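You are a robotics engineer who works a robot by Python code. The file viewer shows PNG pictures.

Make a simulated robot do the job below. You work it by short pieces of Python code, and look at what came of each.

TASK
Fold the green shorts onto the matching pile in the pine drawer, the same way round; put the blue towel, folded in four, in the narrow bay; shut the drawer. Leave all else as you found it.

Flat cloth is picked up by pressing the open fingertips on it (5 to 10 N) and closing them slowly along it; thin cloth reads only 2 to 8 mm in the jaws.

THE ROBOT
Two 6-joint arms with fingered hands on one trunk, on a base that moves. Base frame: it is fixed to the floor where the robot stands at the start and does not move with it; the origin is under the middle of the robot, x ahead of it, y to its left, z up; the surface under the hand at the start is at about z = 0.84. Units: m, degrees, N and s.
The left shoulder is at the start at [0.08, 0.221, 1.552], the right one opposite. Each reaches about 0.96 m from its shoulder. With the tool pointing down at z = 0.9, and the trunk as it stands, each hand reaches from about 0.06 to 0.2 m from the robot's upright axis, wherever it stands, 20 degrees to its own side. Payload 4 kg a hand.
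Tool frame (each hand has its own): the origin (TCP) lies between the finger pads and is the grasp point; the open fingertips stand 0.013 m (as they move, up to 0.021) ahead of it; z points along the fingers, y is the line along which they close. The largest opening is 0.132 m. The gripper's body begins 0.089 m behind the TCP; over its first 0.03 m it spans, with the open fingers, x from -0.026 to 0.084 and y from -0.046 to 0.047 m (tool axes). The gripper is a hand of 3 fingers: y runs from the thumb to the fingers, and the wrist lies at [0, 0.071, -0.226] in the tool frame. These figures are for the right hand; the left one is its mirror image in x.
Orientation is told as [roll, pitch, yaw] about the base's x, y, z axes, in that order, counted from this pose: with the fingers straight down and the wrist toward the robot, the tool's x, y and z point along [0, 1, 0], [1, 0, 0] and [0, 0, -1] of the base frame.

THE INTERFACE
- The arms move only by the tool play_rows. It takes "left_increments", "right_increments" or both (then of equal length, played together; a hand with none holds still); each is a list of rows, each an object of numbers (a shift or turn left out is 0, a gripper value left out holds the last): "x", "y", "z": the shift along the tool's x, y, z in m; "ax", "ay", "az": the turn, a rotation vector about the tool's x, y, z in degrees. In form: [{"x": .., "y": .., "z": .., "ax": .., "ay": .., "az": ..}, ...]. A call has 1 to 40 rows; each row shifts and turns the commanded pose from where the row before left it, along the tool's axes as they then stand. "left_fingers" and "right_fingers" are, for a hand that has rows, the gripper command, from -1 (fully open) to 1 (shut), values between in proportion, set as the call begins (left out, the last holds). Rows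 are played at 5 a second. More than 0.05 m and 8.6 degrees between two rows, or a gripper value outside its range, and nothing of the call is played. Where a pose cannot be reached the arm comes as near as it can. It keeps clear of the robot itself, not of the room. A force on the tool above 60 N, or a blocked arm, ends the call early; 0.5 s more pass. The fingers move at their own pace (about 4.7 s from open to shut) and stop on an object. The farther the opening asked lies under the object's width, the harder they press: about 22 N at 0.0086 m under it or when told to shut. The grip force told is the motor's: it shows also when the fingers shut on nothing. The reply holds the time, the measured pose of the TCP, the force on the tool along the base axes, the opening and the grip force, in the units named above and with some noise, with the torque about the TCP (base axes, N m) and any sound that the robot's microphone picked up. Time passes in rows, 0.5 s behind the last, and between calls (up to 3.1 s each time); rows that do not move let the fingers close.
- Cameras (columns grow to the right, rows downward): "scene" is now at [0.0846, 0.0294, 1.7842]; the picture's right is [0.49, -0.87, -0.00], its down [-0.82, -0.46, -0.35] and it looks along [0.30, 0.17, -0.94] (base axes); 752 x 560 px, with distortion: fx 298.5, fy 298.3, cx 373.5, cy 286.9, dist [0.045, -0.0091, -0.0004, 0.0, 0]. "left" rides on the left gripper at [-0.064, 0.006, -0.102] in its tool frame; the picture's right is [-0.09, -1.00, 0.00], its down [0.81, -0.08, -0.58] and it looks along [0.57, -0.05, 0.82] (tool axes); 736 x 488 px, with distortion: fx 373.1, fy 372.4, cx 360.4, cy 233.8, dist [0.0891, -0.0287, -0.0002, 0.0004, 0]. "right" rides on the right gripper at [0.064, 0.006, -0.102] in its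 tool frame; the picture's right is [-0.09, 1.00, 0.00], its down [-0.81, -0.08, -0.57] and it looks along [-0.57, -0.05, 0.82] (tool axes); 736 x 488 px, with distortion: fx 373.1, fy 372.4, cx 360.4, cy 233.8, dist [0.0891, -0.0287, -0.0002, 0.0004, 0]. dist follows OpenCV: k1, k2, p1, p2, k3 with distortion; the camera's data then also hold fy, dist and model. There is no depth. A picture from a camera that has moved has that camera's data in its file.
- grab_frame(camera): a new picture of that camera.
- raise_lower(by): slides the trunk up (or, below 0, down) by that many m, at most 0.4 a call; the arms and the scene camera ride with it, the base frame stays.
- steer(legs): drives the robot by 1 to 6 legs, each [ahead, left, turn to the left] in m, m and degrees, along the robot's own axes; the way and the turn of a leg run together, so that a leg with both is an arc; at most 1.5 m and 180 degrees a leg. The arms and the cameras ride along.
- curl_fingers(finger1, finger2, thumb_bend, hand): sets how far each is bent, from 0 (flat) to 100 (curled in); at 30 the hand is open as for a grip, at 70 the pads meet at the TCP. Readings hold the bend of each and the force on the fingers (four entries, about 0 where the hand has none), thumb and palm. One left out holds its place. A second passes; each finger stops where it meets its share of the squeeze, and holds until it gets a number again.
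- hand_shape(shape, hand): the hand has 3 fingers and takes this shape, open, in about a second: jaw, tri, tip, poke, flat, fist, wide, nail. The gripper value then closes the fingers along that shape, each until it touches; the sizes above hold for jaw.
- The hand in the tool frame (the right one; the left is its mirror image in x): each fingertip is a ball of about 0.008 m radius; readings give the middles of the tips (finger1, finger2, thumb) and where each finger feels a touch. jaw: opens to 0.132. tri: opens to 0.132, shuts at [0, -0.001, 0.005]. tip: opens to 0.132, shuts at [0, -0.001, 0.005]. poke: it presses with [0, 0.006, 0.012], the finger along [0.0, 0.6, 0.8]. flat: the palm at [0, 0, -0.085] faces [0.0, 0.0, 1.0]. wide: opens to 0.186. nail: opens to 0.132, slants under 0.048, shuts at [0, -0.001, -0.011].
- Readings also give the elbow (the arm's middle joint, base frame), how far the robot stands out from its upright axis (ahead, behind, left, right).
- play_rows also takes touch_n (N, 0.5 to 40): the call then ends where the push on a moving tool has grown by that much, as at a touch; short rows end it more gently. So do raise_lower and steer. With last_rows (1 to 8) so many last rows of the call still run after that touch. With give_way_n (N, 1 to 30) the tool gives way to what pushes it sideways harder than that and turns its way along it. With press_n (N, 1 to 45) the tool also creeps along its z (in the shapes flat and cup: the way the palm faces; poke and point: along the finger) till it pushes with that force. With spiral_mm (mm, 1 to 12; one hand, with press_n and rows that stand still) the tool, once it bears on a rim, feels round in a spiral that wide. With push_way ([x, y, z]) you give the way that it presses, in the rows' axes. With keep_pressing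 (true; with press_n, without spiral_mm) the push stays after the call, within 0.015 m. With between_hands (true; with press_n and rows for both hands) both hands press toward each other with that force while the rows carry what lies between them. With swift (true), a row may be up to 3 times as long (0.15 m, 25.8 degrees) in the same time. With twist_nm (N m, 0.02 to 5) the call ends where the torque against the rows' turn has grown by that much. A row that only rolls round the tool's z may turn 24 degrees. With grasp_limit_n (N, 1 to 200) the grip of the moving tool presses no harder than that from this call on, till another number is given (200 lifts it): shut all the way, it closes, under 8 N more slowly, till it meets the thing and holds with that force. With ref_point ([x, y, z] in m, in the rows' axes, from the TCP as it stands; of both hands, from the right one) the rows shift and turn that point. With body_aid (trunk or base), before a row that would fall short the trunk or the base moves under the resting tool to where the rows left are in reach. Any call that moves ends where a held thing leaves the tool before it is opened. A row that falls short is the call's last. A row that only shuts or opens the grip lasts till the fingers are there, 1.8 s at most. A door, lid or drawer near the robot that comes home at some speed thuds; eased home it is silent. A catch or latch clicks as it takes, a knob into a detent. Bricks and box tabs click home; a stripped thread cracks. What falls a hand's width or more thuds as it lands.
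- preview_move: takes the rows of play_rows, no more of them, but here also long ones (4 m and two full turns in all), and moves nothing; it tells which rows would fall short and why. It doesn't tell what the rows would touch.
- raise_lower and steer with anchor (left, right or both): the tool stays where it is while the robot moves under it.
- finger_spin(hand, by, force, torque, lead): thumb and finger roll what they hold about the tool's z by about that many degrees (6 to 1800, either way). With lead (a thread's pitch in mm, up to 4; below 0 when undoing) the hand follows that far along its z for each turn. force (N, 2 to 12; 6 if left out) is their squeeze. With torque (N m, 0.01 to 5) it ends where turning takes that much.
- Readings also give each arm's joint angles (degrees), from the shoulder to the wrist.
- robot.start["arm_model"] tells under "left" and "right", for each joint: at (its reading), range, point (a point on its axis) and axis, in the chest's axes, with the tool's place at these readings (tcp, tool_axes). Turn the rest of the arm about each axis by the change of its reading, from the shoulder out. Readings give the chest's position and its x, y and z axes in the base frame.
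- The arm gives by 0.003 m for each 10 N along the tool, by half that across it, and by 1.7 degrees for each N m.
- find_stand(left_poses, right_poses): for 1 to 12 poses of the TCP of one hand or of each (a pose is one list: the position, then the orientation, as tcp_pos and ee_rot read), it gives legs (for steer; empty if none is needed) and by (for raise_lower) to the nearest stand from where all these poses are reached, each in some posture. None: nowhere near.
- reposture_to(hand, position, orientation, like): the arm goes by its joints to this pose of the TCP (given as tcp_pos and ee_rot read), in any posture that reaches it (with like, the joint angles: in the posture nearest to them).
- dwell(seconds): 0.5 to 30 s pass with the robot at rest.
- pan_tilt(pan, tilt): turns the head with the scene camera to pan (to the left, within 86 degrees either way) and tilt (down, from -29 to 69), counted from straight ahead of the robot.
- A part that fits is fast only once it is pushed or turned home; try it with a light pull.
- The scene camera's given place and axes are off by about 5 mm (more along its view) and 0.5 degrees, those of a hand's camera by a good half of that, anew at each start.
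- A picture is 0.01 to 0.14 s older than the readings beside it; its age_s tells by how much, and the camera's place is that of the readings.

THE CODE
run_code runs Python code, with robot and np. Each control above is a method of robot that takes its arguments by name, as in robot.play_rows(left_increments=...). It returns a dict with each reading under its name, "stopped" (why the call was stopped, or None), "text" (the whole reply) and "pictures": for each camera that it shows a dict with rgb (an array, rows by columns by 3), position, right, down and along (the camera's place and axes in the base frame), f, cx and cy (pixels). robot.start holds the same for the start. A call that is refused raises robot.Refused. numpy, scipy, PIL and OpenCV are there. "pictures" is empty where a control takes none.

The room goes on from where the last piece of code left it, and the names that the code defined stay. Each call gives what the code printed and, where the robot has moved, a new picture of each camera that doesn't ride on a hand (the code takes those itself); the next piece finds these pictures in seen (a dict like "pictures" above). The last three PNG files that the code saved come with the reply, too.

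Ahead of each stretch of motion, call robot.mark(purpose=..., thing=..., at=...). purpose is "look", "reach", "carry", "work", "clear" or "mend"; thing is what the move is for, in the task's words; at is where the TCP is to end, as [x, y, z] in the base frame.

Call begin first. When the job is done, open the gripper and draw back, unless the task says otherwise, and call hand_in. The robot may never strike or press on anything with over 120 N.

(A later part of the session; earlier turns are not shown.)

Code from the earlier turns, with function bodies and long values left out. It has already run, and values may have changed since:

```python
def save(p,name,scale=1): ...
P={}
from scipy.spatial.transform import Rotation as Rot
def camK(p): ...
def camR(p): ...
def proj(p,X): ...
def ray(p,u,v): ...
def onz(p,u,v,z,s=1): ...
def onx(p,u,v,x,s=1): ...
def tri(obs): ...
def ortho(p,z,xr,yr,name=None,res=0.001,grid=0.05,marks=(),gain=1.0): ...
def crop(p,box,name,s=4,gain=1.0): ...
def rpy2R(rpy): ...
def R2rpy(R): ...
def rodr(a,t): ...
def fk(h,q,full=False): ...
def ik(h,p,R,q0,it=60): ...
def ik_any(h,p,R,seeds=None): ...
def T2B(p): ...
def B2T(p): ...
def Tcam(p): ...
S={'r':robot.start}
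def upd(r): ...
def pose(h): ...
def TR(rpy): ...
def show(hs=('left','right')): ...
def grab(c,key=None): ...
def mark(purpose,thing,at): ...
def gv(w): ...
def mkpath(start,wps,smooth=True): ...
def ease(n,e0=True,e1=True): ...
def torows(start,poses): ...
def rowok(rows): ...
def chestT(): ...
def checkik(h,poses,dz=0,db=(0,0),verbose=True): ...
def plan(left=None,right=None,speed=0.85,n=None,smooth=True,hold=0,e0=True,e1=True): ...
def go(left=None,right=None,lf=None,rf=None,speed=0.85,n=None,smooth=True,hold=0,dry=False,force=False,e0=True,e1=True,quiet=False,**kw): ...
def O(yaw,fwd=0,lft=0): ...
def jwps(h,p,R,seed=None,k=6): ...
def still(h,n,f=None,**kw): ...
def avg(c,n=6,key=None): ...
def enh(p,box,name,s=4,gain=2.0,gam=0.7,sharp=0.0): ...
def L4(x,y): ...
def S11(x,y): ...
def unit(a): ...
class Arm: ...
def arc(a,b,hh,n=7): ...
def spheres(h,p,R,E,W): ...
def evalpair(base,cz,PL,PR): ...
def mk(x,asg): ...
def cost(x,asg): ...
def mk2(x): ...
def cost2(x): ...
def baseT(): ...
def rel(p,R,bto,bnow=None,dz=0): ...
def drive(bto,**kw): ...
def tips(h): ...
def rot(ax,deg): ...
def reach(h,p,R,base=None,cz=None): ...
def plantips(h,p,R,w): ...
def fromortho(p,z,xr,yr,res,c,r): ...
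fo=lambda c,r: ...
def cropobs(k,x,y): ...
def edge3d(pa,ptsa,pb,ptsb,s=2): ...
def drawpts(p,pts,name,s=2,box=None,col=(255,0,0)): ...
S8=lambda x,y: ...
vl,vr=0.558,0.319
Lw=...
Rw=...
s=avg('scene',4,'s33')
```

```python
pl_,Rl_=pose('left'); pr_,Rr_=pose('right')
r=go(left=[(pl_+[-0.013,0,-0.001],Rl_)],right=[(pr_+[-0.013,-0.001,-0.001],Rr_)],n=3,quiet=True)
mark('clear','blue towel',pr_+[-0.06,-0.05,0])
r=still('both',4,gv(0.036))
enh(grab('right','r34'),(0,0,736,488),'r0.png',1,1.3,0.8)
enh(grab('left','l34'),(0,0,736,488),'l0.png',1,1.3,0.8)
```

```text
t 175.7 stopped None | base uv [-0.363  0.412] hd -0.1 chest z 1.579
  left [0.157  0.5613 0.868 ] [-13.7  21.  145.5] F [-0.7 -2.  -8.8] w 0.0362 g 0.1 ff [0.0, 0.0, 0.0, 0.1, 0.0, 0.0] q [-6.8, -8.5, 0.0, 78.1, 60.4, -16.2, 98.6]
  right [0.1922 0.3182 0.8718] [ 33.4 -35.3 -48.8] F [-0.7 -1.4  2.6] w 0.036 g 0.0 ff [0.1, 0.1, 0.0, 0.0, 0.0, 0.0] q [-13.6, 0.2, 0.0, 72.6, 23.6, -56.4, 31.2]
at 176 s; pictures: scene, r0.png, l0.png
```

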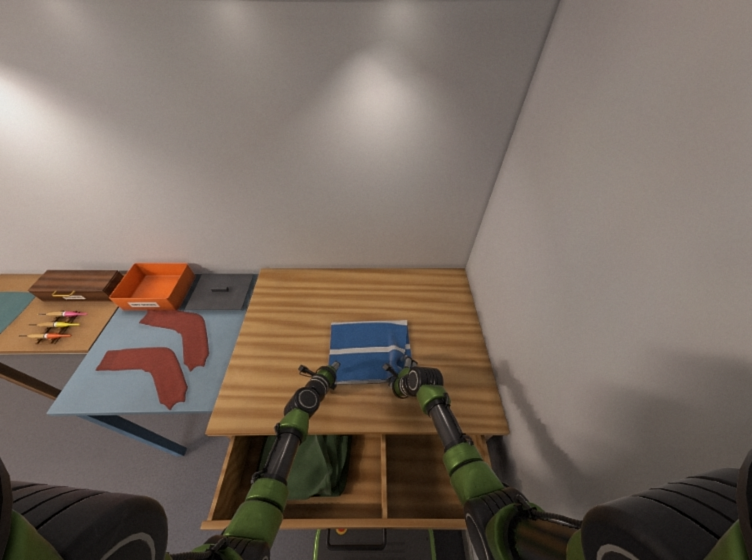

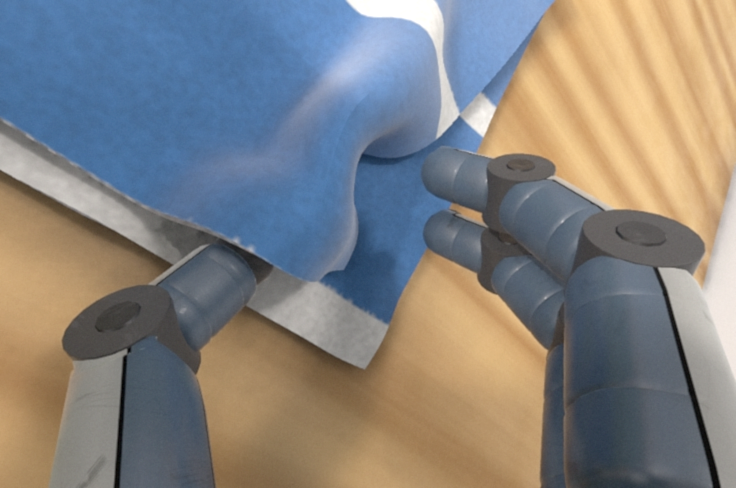

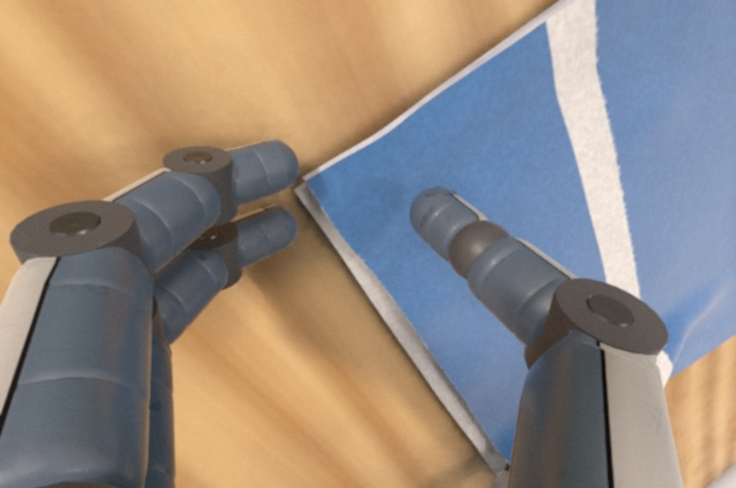

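```python
pl_,Rl_=pose('left'); pr_,Rr_=pose('right')
Rw=[(pr_+[-0.005,-0.04,0.005],Rr_),(pr_+[-0.022,-0.08,0.008],Rr_),(pr_+[-0.05,-0.095,0.04],Rr_)]
Lw=[(pl_+[-0.003,0.003,0.012],Rl_),(pl_+[-0.005,0.01,0.06],Rl_)]
r=go(left=Lw,right=Rw,speed=0.25)
s=avg('scene',4,'s35'); ortho(s,0.85,(0.0,0.55),(0.15,0.72),'o.png',res=0.0006,gain=1.6)
enh(grab('right','r35'),(0,0,736,488),'r.png',1,1.3,0.8)
```

```text
t 178.7 stopped None | base uv [-0.363  0.412] hd -0.1 chest z 1.579
  left [0.152  0.5705 0.9278] [-13.7  20.9 145.5] F [-0.1 -1.6 -9.3] w 0.0362 g 0.1 ff [0.0, 0.0, 0.0, 0.0, 0.0, 0.0] q [-5.1, -12.8, 0.0, 92.7, 40.9, -24.1, 118.7]
  right [0.1422 0.2229 0.9111] [ 33.4 -35.3 -48.8] F [-0.8 -0.6  1.4] w 0.0362 g 0.0 ff [0.1, 0.0, 0.1, 0.0, 0.1, 0.1] q [2.3, -11.0, 0.0, 90.9, 25.5, -69.3, 18.7]
at 179 s; pictures: scene, o.png, r.png
```

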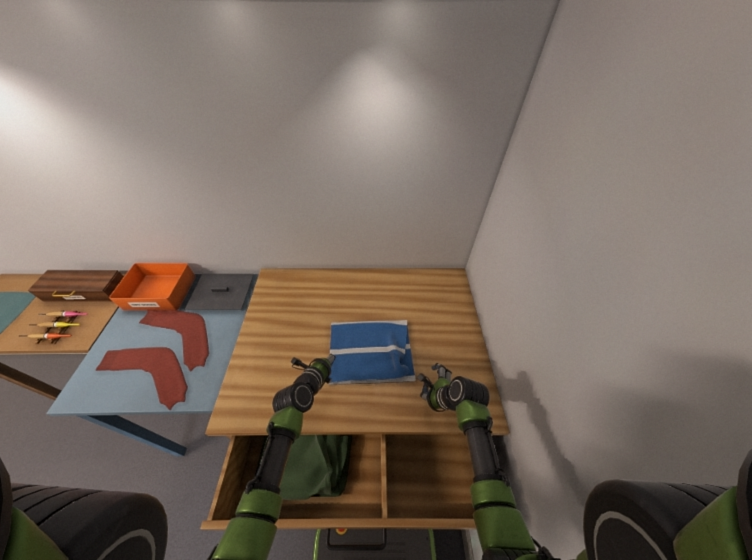

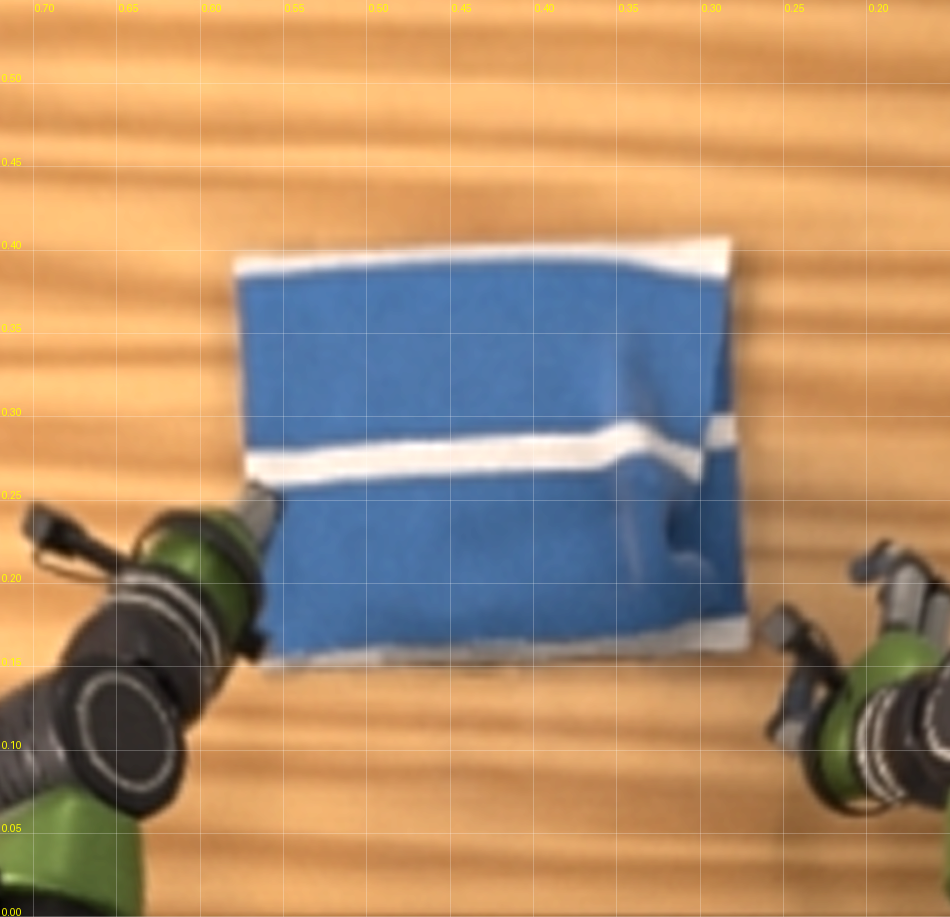

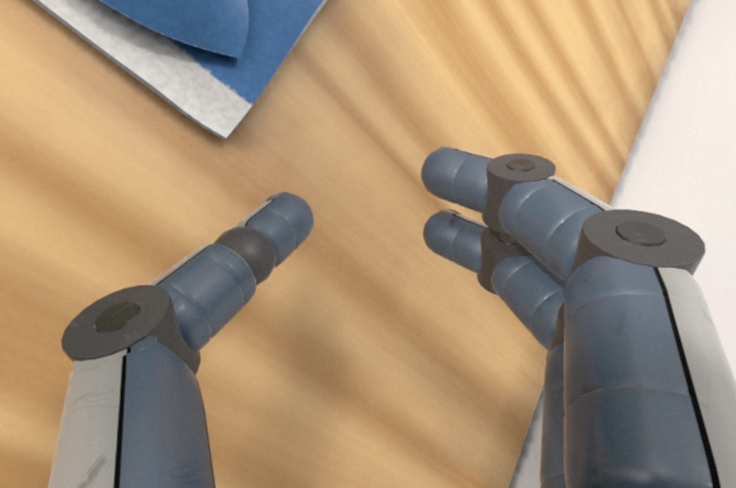

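```python
s=avg('scene',10,'s35'); enh(s,(375,315,425,390),'s.png',14,1.8,0.85,1.0)
r_=avg('right',3,'r35'); enh(r_,(20,0,340,160),'r.png',4,1.5,0.8,0.6)
l=avg('left',3,'l35'); enh(l,(0,0,736,488),'l.png',2,1.3,0.8,0.5)
print(onz(r_,237,60,0.85),onz(r_,237,60,0.86),onz(r_,227,137,0.845))
```

```text
[0.1845 0.281  0.85  ] [0.1792 0.2803 0.86  ] [0.1571 0.265  0.845 ]
at 179 s; pictures: s.png, r.png, l.png
```

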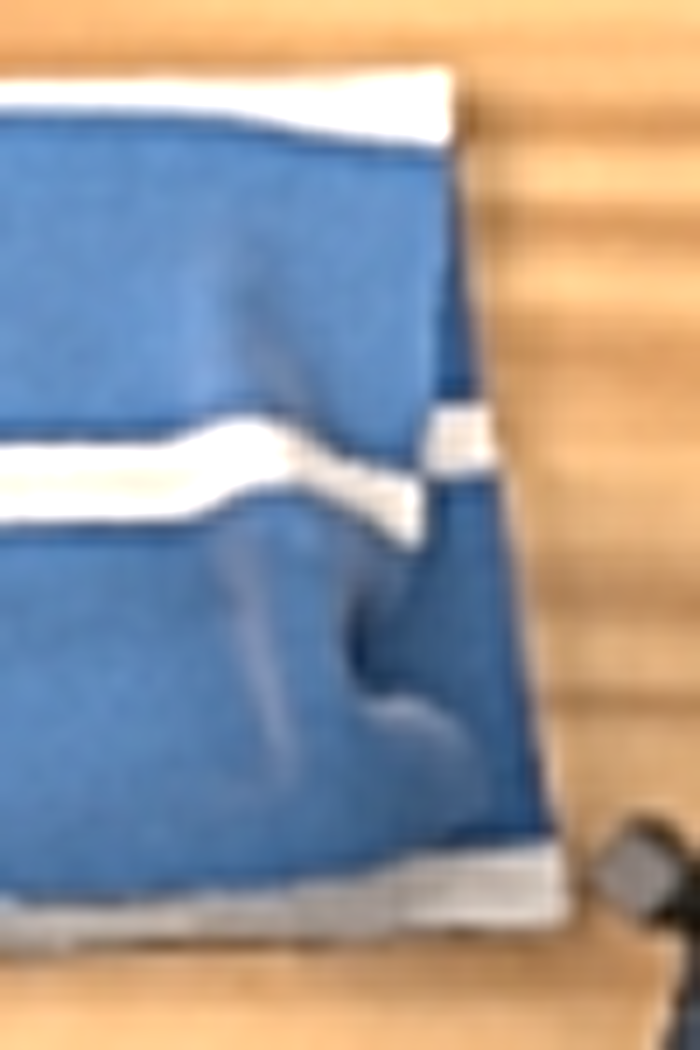

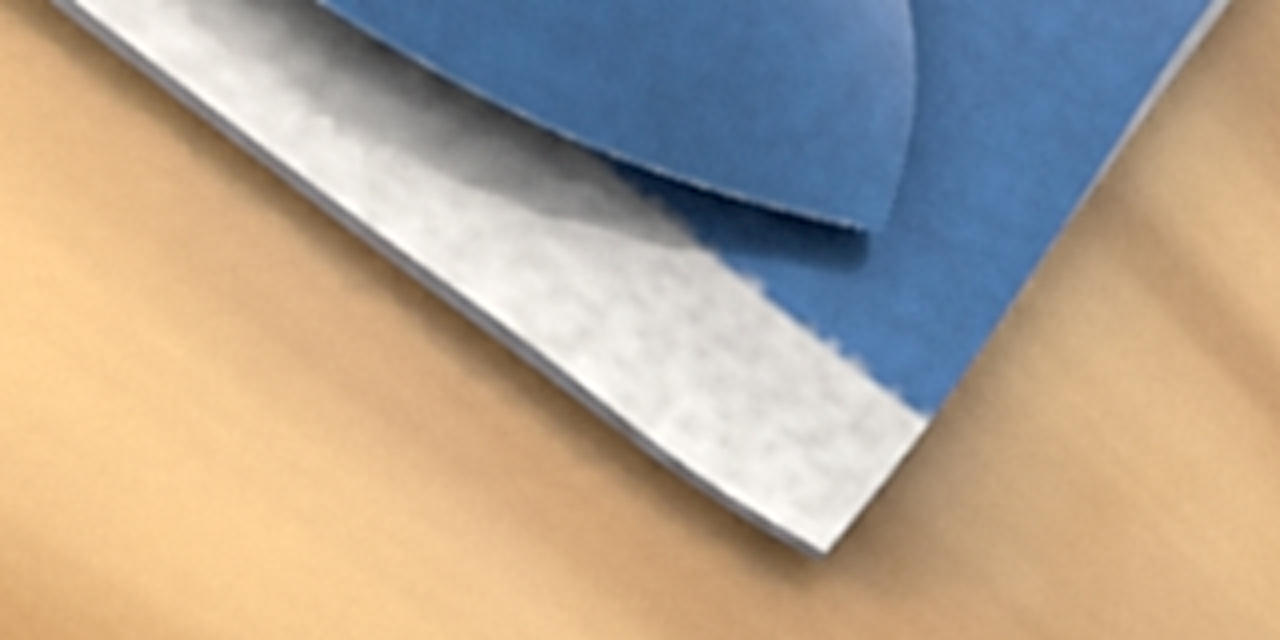

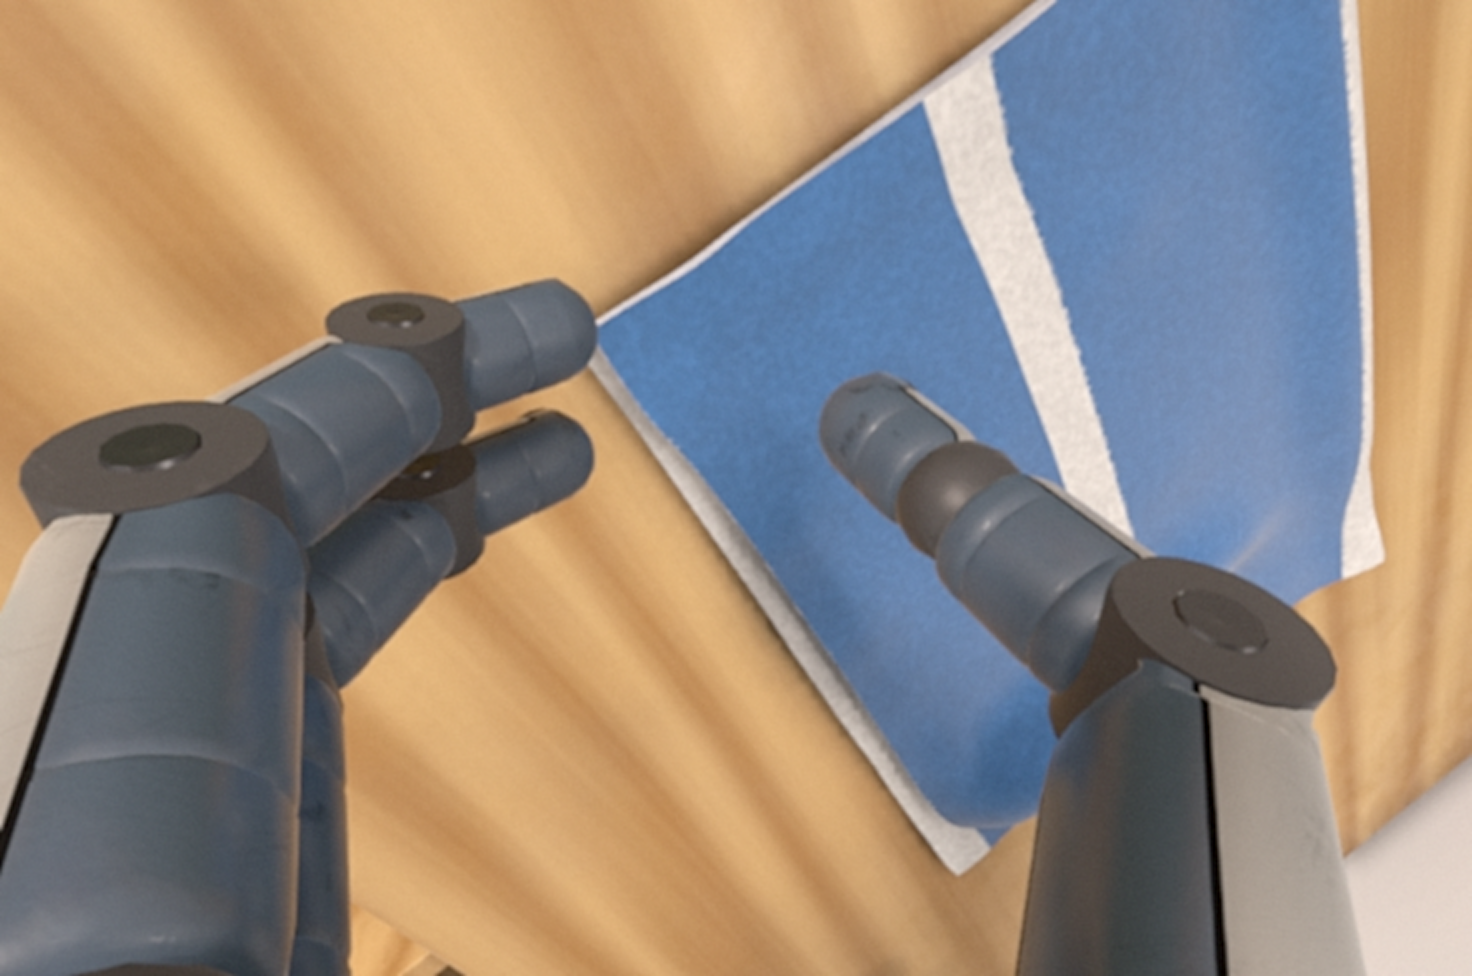

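```python
Rs=O(-55,33); th=np.array(S['r']['right_fingertips'][2])
T=lambda x,R=Rs: np.array(x)-R@th
Rw=[(T([0.225,0.315,0.905]),Rs),(T([0.243,0.337,0.885]),Rs),(T([0.232,0.327,0.863]),Rs),(T([0.20,0.296,0.860]),Rs),(T([0.172,0.270,0.860]),Rs),(T([0.15,0.262,0.90]),Rs)]
print([reach('right',*w) for w in Rw], np.array(plantips('right',*Rw[3],0.036)))
mark('work','blue towel',Rw[-2][0])
r=go(right=Rw,speed=0.3)
s=avg('scene',4,'s36'); ortho(s,0.85,(0.0,0.55),(0.15,0.72),'o.png',res=0.0006,gain=1.6)
enh(grab('right','r36'),(0,0,736,488),'r.png',1,1.3,0.8)
```

```text
[(0.626, 42), (0.654, 47), (0.662, 50), (0.642, 46), (0.624, 44), (0.579, 37)] [[0.2351 0.2586 0.8807]
 [0.2186 0.2448 0.87  ]
 [0.1998 0.2959 0.8601]]
t 183.9 stopped None | base uv [-0.363  0.412] hd -0.1 chest z 1.579
  right [0.1606 0.2396 0.9118] [ 27.9 -18.2 -59.5] F [-1.7 -0.6  1.3] w 0.0362 g 0.0 ff [0.0, 0.0, 0.0, 0.0, 0.0, 0.0] q [1.6, -3.2, 0.0, 86.3, 32.6, -78.8, 38.6]
at 184 s; pictures: scene, o.png, r.png
```

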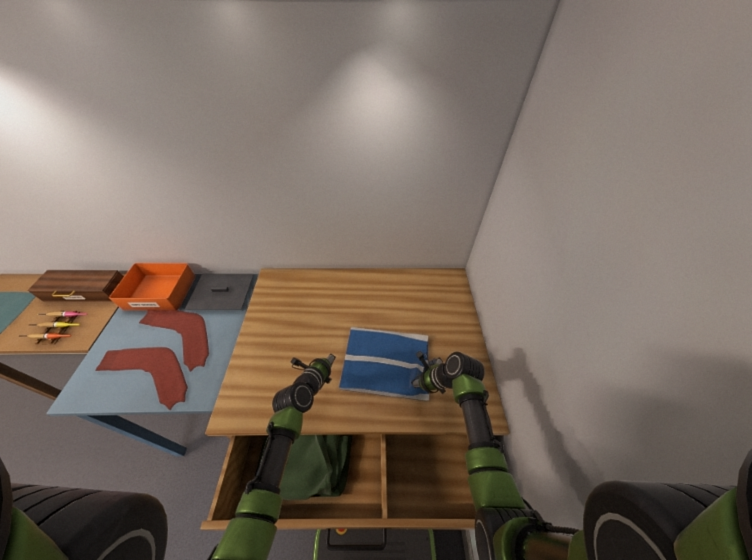

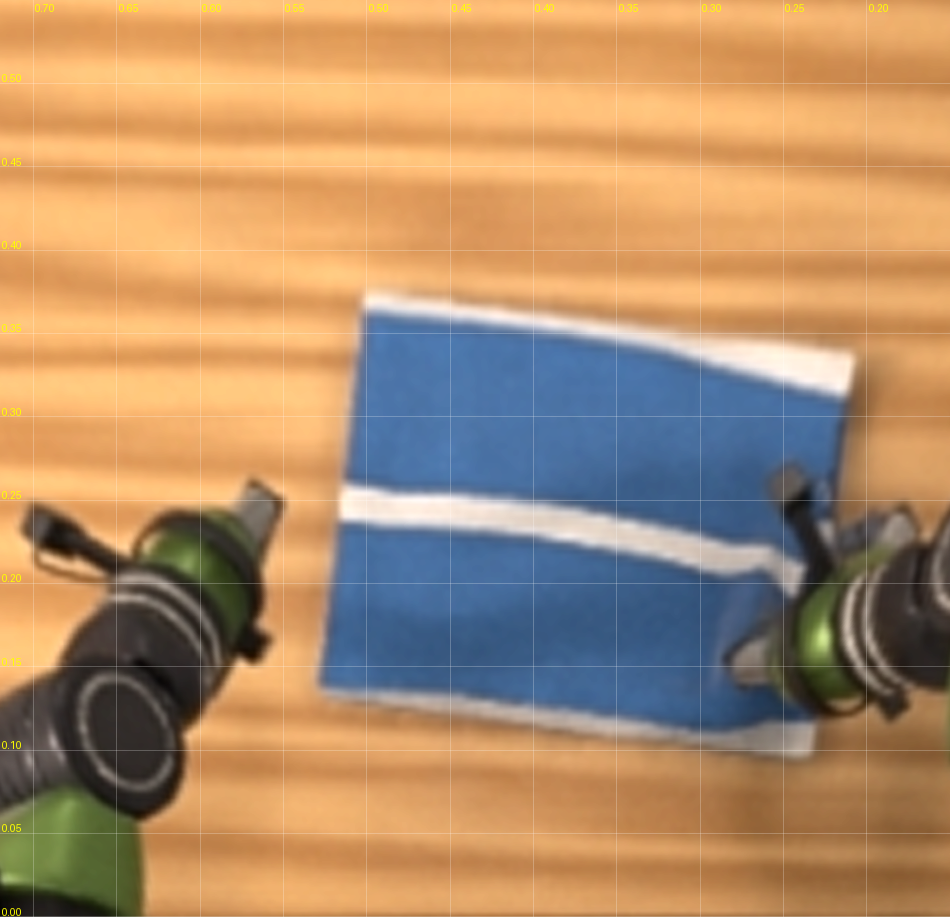

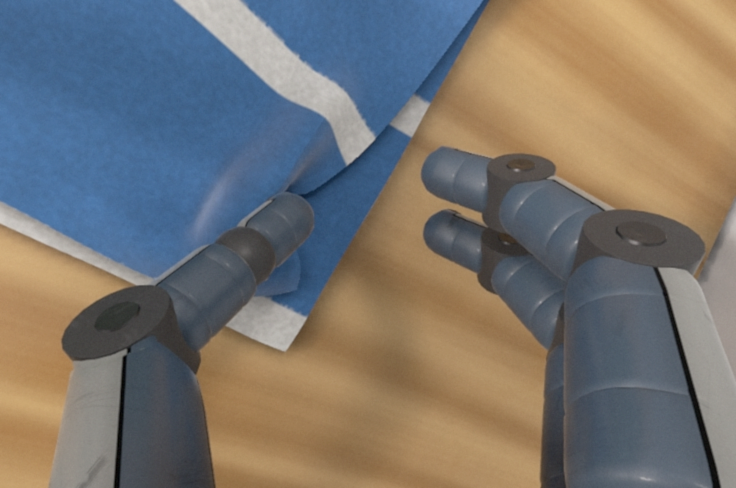

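```python
NP=np.array([0.143,0.3785,0.858]); FP=np.array([0.327,0.358,0.858])
for b in [(-0.425,0.47,-12),(-0.43,0.50,-18),(-0.43,0.45,-18),(-0.42,0.42,-8)]:
    for cz in [1.35]:
        print(b,cz,[(f,None if e is None else np.round(e,3)) for f in [8,14,20] for e in [evalpair(np.array(b),cz,[(FP,O(85,f))],[(NP,O(-97,0))])]])
print('placing')
def laypath(uf,un,ff=12,fn=0):
    W=[(0.16,0.90,-12),(0.14,0.83,-15),(0.19,0.785,-16),(0.28,0.70,-15)]
    return [(np.array([uf,v,z]),O(90,ff,sl)) for v,z,sl in W],[(np.array([un,v,z]),O(-92,fn,sl)) for v,z,sl in W]
for b in [(-0.60,0.42,0),(-0.62,0.42,-12),(-0.65,0.45,-18),(-0.58,0.45,-18),(-0.68,0.42,-12)]:
    e=evalpair(np.array(b),1.35,*laypath(-0.095,-0.28)); print(b,None if e is None else np.round(e,3))
```

```text
(-0.425, 0.47, -12) 1.35 [(8, array([22.083,  0.028,  0.703,  0.045])), (14, array([22.083,  0.015,  0.684,  0.045])), (20, array([22.083,  0.002,  0.668,  0.045]))]
(-0.43, 0.5, -18) 1.35 [(8, array([22.181,  0.028,  0.696,  0.049])), (14, array([22.181,  0.015,  0.678,  0.049])), (20, array([22.181,  0.002,  0.661,  0.049]))]
(-0.43, 0.45, -18) 1.35 [(8, array([25.796,  0.028,  0.679,  0.042])), (14, array([25.796,  0.015,  0.66 ,  0.042])), (20, array([25.796,  0.002,  0.644,  0.042]))]
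(-0.42, 0.42, -8) 1.35 [(8, array([24.446,  0.028,  0.698,  0.04 ])), (14, array([24.446,  0.015,  0.679,  0.04 ])), (20, array([24.446,  0.002,  0.662,  0.04 ]))]
placing
(-0.6, 0.42, 0) [-9.377  0.019  0.638 -0.   ]
(-0.62, 0.42, -12) [-7.759  0.019  0.617  0.013]
(-0.65, 0.45, -18) [-8.318  0.019  0.628  0.025]
(-0.58, 0.45, -18) [-10.415   0.019   0.59    0.01 ]
(-0.68, 0.42, -12) [-6.269  0.019  0.653  0.03 ]
at 184 s; pictures: none, as the robot has not moved
```

```python
def inrobot(p,b):
    Q=Rot.from_euler('z',b[2],degrees=True).as_matrix(); q=dict(p); q['position']=Q.T@(p['position']-[b[0],b[1],0])
    for k in ['right','down','along']: q[k]=Q.T@p[k]
    return q
a=inrobot(P['l3'],(-0.6764,0.4632,0.7)); b_=inrobot(P['r4'],(-0.3064,0.9398,-22.3)); c_=inrobot(P['r8'],(-0.3155,0.6735,-22.7))
print('foot L',tri([(a,445,632,2),(b_,657,535,2),(c_,383,303,1)]),'foot R',tri([(a,592,728,2),(b_,861,578,2),(c_,473,322,1)]))
# column edges: intersect ray of r4 with the planes seen from l3
def edgeplane(p,q1,q2,s=2):
    n=np.cross(ray(p,q1[0]/s,q1[1]/s),ray(p,q2[0]/s,q2[1]/s)); return unit(n),p['position']
for nm,ea,eb in [('L',[(443,645),(358,970)],[(662,548),(570,960)]),('R',[(583,740),(574,970)],[(855,590),(935,960)])]:
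    n,o=edgeplane(a,*ea)
    for uv in eb:
        rr=ray(b_,uv[0]/2,uv[1]/2); t=(o-b_['position'])@n/(rr@n); print(nm,b_['position']+t*rr)
```

```text
foot L (array([-0.0647,  0.1255,  0.2434]), [0.0019, 0.0027, 0.0015]) foot R (array([-0.0469, -0.1223,  0.2744]), [0.0061, 0.0087, 0.0069])
L [-0.0793  0.1136  0.2526]
L [-0.0519  0.1169  0.7633]
R [-0.0743 -0.1333  0.2648]
R [-0.0671 -0.1286  0.7117]
at 184 s; pictures: none, as the robot has not moved
```

```python
BF=np.array([-0.44,0.46,-16.0])
RD=O(-90,8); GD=np.array([-0.055,0.390,0.792])
print([reach('right',GD+[d,0,0],RD,BF,cz) for d in [0,-0.08,-0.16] for cz in [1.579,1.45]])
Rt=rel(GD+[0,0,0.10],RD,BF); Lt=rel([0.20,0.46,0.97],O(100,15),BF)
print(Rt[0],R2rpy(Rt[1]),Lt[0],reach('left',[0.20,0.46,0.97],O(100,15),BF))
Rw=[([0.08,0.42,0.925],O(-66,18)),Rt]; Lw=[Lt]
rows,poses=plan(Lw,Rw); print(evalpair(baseT(),1.579,poses['left'],poses['right']))
go(left=Lw,right=Rw,dry=True)
```

```text
[(0.665, 56), (0.559, 44), (0.628, 58), (0.515, 46), (0.599, 48), (0.48, 38)]
[0.0264 0.4502 0.892 ] [  8.    0.  -74.1] [0.2525 0.5874 0.97  ] (0.598, 52)
(np.float64(36.925771582364575), np.float64(0.08475337245194474), np.float64(0.5981810388636832), np.float64(0.03353642872720039))
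  ik left bad [] min [ -4. -11.   0.  80.  36. -63. 101.] max [  0.  11.   0.  92.  41. -27. 117.] min v of joints 0.59
  ik right bad [] min [-32.  -3.   0.  85.  32. -78.  44.] max [ -2.  -2.   0.  90.  40. -67.  92.] min v of joints 0.19
rows 8
every row is in reach
left fingertips at the last pose, as now bent (base frame): [[0.467, 0.327, 0.968], [0.449, 0.313, 0.961], [0.49, 0.278, 0.968]]
right fingertips at the last pose, as now bent (base frame): [[0.301, 0.103, 0.889], [0.28, 0.092, 0.886], [0.266, 0.145, 0.888]]
at 184 s; pictures: scene
```

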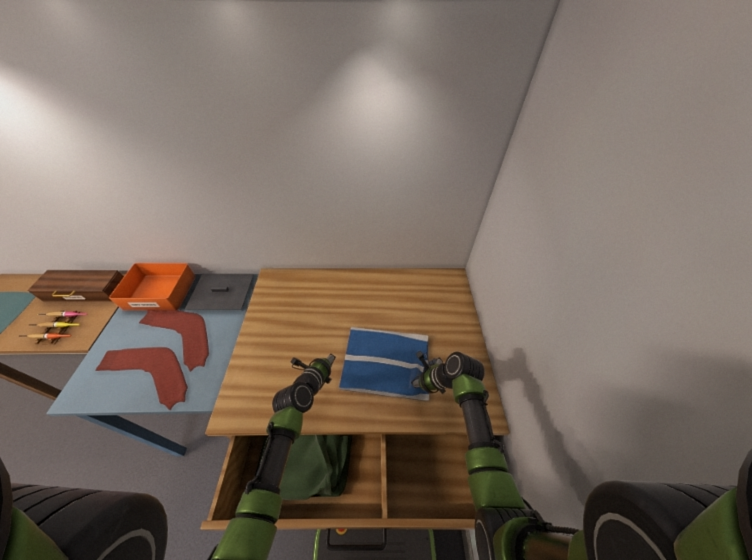

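```python
mark('reach','pine drawer',GD)
r=go(left=Lw,right=Rw,rf=gv(0.045),lf=gv(0.05))
if not r['stopped']: r=drive(BF)
r_=grab('right','r37'); s=avg('scene',4,'s37')
drawpts(r_,[[-0.055,0.38,0.80],[-0.055,0.40,0.80],[-0.15,0.38,0.80],[-0.15,0.40,0.80]],'r.png',2)
ortho(s,0.80,(-0.3,0.1),(0.05,0.7),'o.png',res=0.0007,gain=1.8)
```

```text
t 186.1 stopped None | base uv [-0.363  0.412] hd -0.1 chest z 1.579
  left [0.252  0.5877 0.9704] [-14.9   2.5 115.3] F [-1.5 -1.8 -6.8] w 0.0498 g 0.1 ff [0.0, 0.0, 0.0, 0.0, 0.0, 0.0] q [0.2, 9.8, 0.0, 81.5, 36.2, -63.3, 101.5]
  right [0.0263 0.4504 0.8927] [  8.1   0.1 -74.4] F [-1.5 -0.9  2.4] w 0.0455 g 0.1 ff [0.0, 0.1, 0.0, 0.0, 0.0, 0.0] q [-31.7, -3.9, 0.0, 85.8, 39.6, -67.2, 92.0]
t 188.2 stopped None | base uv [-0.4412  0.4566] hd -16.0 chest z 1.579
  left [0.2012 0.4596 0.9699] [-14.9   2.6  99.4] F [-1.5 -1.4 -6.5] w 0.0498 g 0.1 ff [0.0, 0.0, 0.0, 0.0, 0.1, 0.0] q [0.2, 9.9, 0.0, 81.4, 36.2, -63.2, 101.4]
  right [-0.0537  0.39    0.8922] [  8.1   0.1 -90.3] F [-1.8 -0.5  2.2] w 0.0455 g 0.1 ff [0.0, 0.0, 0.0, 0.0, 0.1, 0.0] q [-31.6, -3.8, 0.0, 85.7, 39.7, -67.3, 91.9]
at 188 s; pictures: scene, r.png, o.png
```

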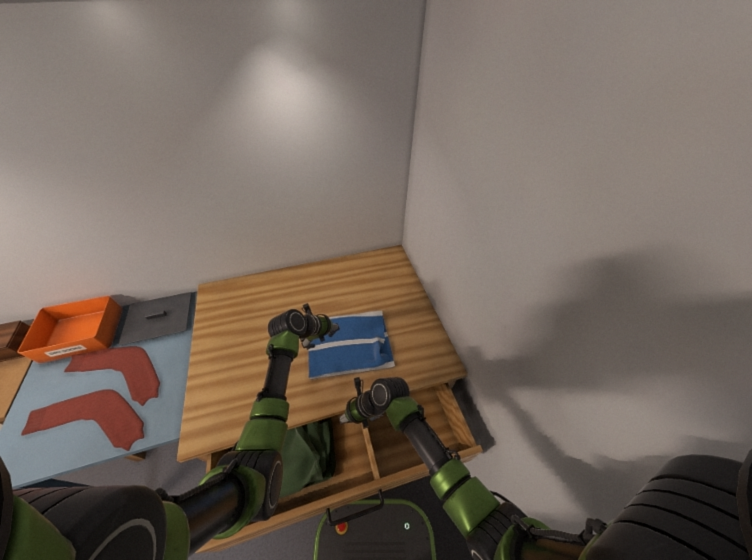

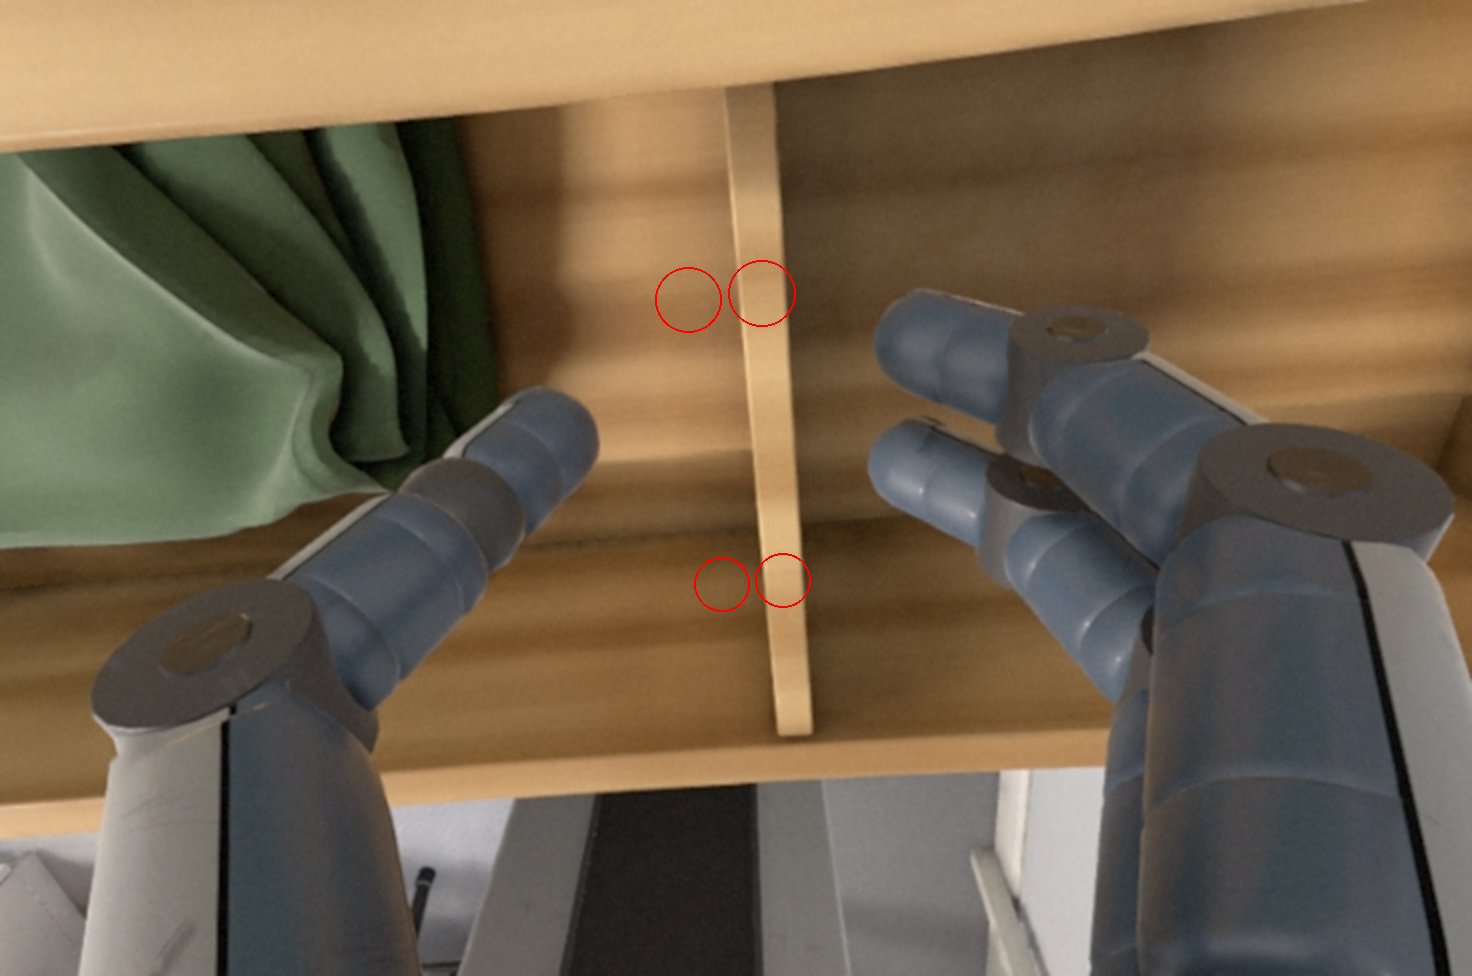

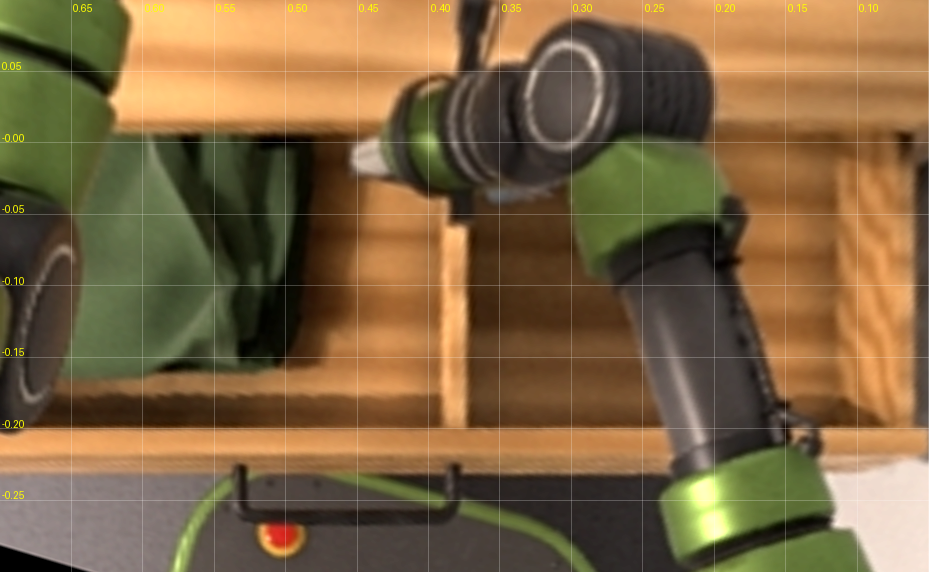

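```python
X=onx(r_,795,735,-0.205,2); print(X, onx(r_,795,762,-0.205,2))
GD=np.array([-0.055,0.381,X[2]-0.010])
r=go(right=[(GD+[0,0,0.04],RD),(GD,RD)],rf=gv(0.034),speed=0.5)
if not r['stopped'] and abs(r['right_wrist_force'][2]-2.3)<4:
    r=still('right',2,gv(0.0),grasp_limit_n=15)
    save(grab('right'),'r0.png',1)
    p,R=pose('right'); tgt=p+[-0.156,0,0]
    mark('work','pine drawer',tgt)
    r=go(right=[(tgt,R)],speed=0.4,give_way_n=8)
save(grab('right','r38'),'r.png',1); s=avg('scene',4,'s38')
ortho(s,0.812,(-0.45,0.1),(0.05,0.7),'o.png',res=0.0007,gain=1.8)
```

```text
[-0.205   0.3799  0.8131] [-0.205   0.3808  0.8243]
t 189.7 stopped None | base uv [-0.4411  0.4566] hd -16.0 chest z 1.579
  right [-0.0551  0.3812  0.8035] [  8.1   0.1 -90.3] F [-2.1 -0.3  2.9] w 0.0335 g 0.0 ff [0.1, 0.1, 0.1, 0.1, 0.0, 0.0] q [-30.2, 1.6, 0.0, 63.6, 46.0, -55.9, 77.9]
t 191.6 stopped None | base uv [-0.4411  0.4566] hd -16.0 chest z 1.579
  right [-0.0554  0.3813  0.8032] [  8.1   0.1 -90.3] F [-2.   0.1  2.3] w 0.0088 g 14.7 ff [6.8, 6.3, 0.0, 0.1, 13.8, 0.0] q [-30.3, 1.6, 0.0, 63.6, 46.0, -55.9, 77.9]
t 194.0 stopped None | base uv [-0.4412  0.4566] hd -16.0 chest z 1.579
  right [-0.2099  0.3816  0.8037] [  8.3   0.1 -89.9] F [ 3.3  5.7 -0.1] w 0.0083 g 15.1 ff [6.0, 4.8, 0.0, 0.0, 16.2, 0.1] q [-41.3, -20.0, 0.0, 83.5, 46.4, -47.7, 84.6]
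at 194 s; pictures: scene, r0.png, r.png, o.png
```

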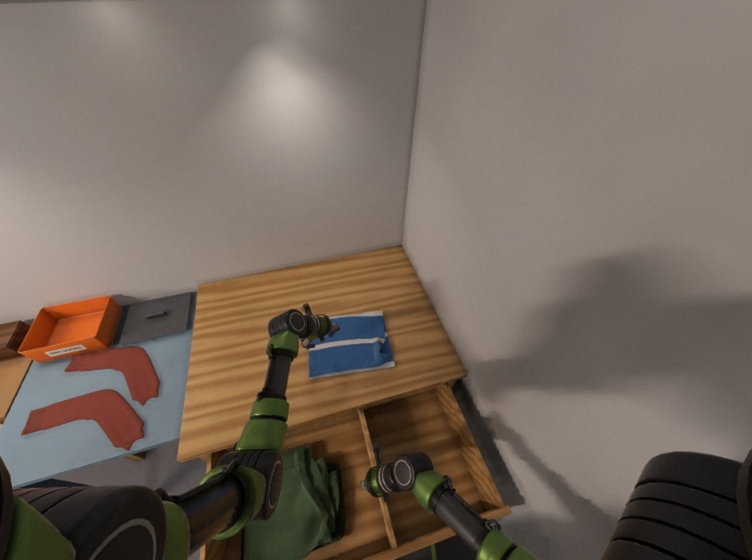

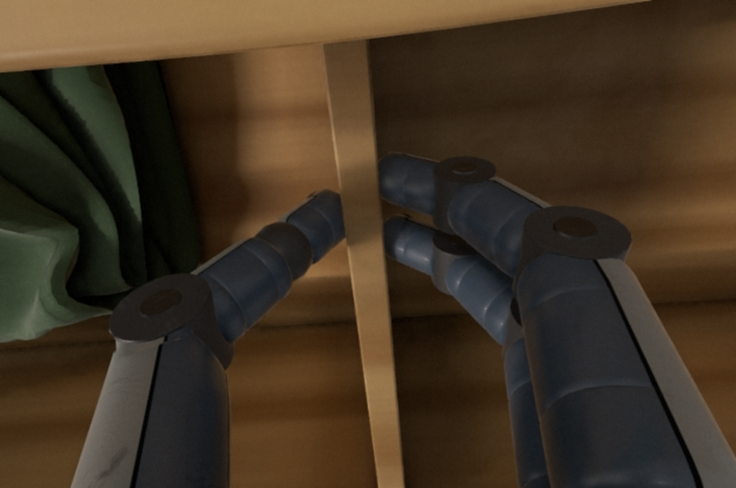

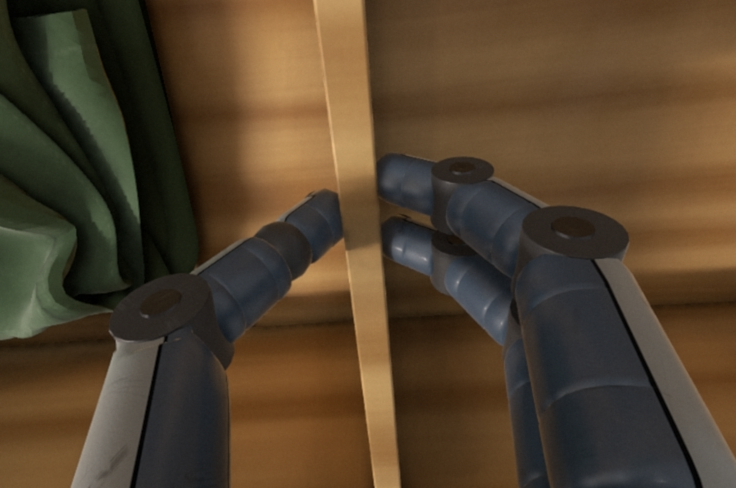

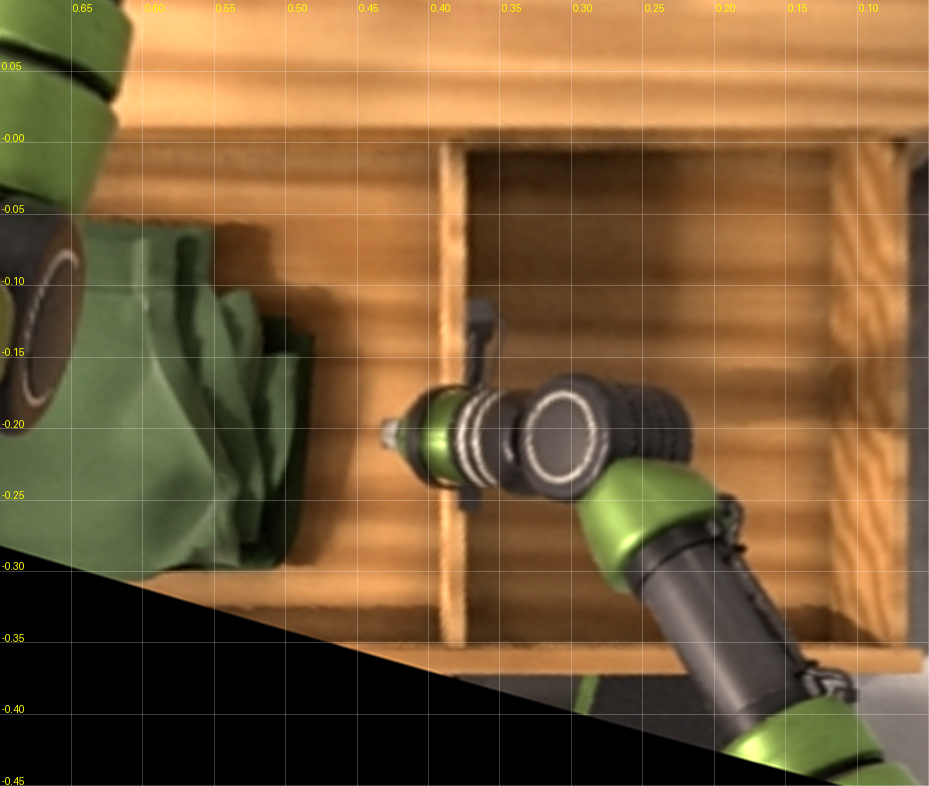

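```python
mark('clear','pine drawer',[-0.2,0.38,0.88])
r=still('right',3,gv(0.05),grasp_limit_n=200)
p,R=pose('right')
Rw=[(p+[0.005,0,0.06],R),([-0.02,0.38,0.93],O(-95,8)),([0.09,0.375,0.945],O(-97,7))]
Lw=[([0.285,0.385,1.0],O(88,18))]
rows,poses=plan(Lw,Rw); print(evalpair(baseT(),1.579,poses['left'],poses['right']),evalpair(baseT(),1.35,poses['left'][-1:],poses['right'][-1:]))
go(left=Lw,right=Rw,dry=True)
```

```text
t 196.6 stopped None | base uv [-0.4411  0.4566] hd -16.0 chest z 1.579
  right [-0.2099  0.3818  0.803 ] [  8.2   0.1 -89.9] F [ 0.4 -0.1  0.3] w 0.05 g 0.2 ff [0.0, 0.0, 0.0, 0.0, 0.1, 0.0] q [-41.4, -19.8, 0.0, 83.2, 46.4, -47.6, 84.7]
(np.float64(43.64402203803477), np.float64(0.04780054571718638), np.float64(0.6643918766318367), np.float64(0.020036079134358314)) (np.float64(15.554154770938453), np.float64(0.047800545717186435), np.float64(0.5718727191901382), np.float64(0.03044011385510323))
  ik left bad [] min [ -4.  11.   0.  58.  36. -63.  92.] max [  0.  29.   0.  79.  37. -62. 101.] min v of joints 0.41
  ik right bad [] min [-41. -23.   0.  68.  39. -72.  87.] max [-25.  17.   0. 100.  44. -50.  97.] min v of joints 0.18
rows 11
every row is in reach
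left fingertips at the last pose, as now bent (base frame): [[0.552, 0.141, 1.0], [0.529, 0.138, 0.992], [0.551, 0.073, 0.996]]
right fingertips at the last pose, as now bent (base frame): [[0.368, 0.025, 0.941], [0.345, 0.024, 0.938], [0.351, 0.091, 0.941]]
at 197 s; pictures: scene
```

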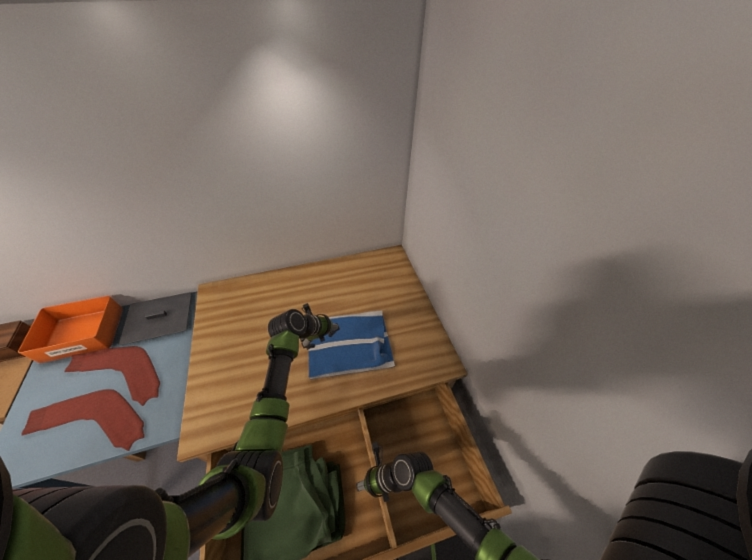

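```python
mark('reach','blue towel',NP)
r=go(left=Lw,right=Rw)
if not r['stopped']:
    upd(robot.raise_lower(by=-0.225,anchor='both')); show()
l=avg('left',2,'l39'); r_=avg('right',2,'r39'); s=avg('scene',3,'s39')
ortho(l,0.848,(0.05,0.42),(0.17,0.57),'o.png',res=0.0005,gain=1.4); ortho(r_,0.848,(0.05,0.42),(0.17,0.57),'o2.png',res=0.0005,gain=1.5); ortho(P['s37'],0.848,(0.05,0.42),(0.17,0.57),'o3.png',res=0.0005,gain=1.5)
```

```text
t 199.3 stopped None | base uv [-0.4411  0.4566] hd -16.0 chest z 1.579
  left [0.2852 0.3852 0.9998] [-17.9  -0.4  88. ] F [-1.9 -1.2 -6. ] w 0.0498 g 0.1 ff [0.0, 0.1, 0.1, 0.1, 0.0, 0.0] q [-4.6, 28.0, 0.0, 60.1, 36.3, -63.1, 92.5]
  right [0.0886 0.3735 0.9448] [  6.9   0.7 -96.9] F [-0.2 -0.1  0.1] w 0.05 g 0.1 ff [0.0, 0.0, 0.1, 0.0, 0.0, 0.0] q [-25.4, 15.9, 0.0, 70.5, 39.3, -71.4, 95.8]
t 203.1 stopped None | base uv [-0.4411  0.4566] hd -16.0 chest z 1.355
  left [0.2858 0.3849 1.0009] [-17.9  -0.4  88.1] F [-1.1 -1.4 -6. ] w 0.0498 g 0.0 ff [0.1, 0.2, 0.1, 0.1, 0.0, 0.0] q [-4.6, 34.1, 0.0, 88.4, 31.9, -91.9, 112.0]
  right [0.0885 0.3736 0.9457] [  6.9   0.7 -96.9] F [-0.4  0.1  0. ] w 0.05 g 0.0 ff [0.0, 0.1, 0.0, 0.1, 0.1, 0.0] q [-25.4, 20.9, 0.0, 101.7, 37.5, -100.1, 118.1]
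at 203 s; pictures: scene, o.png, o2.png, o3.png
```

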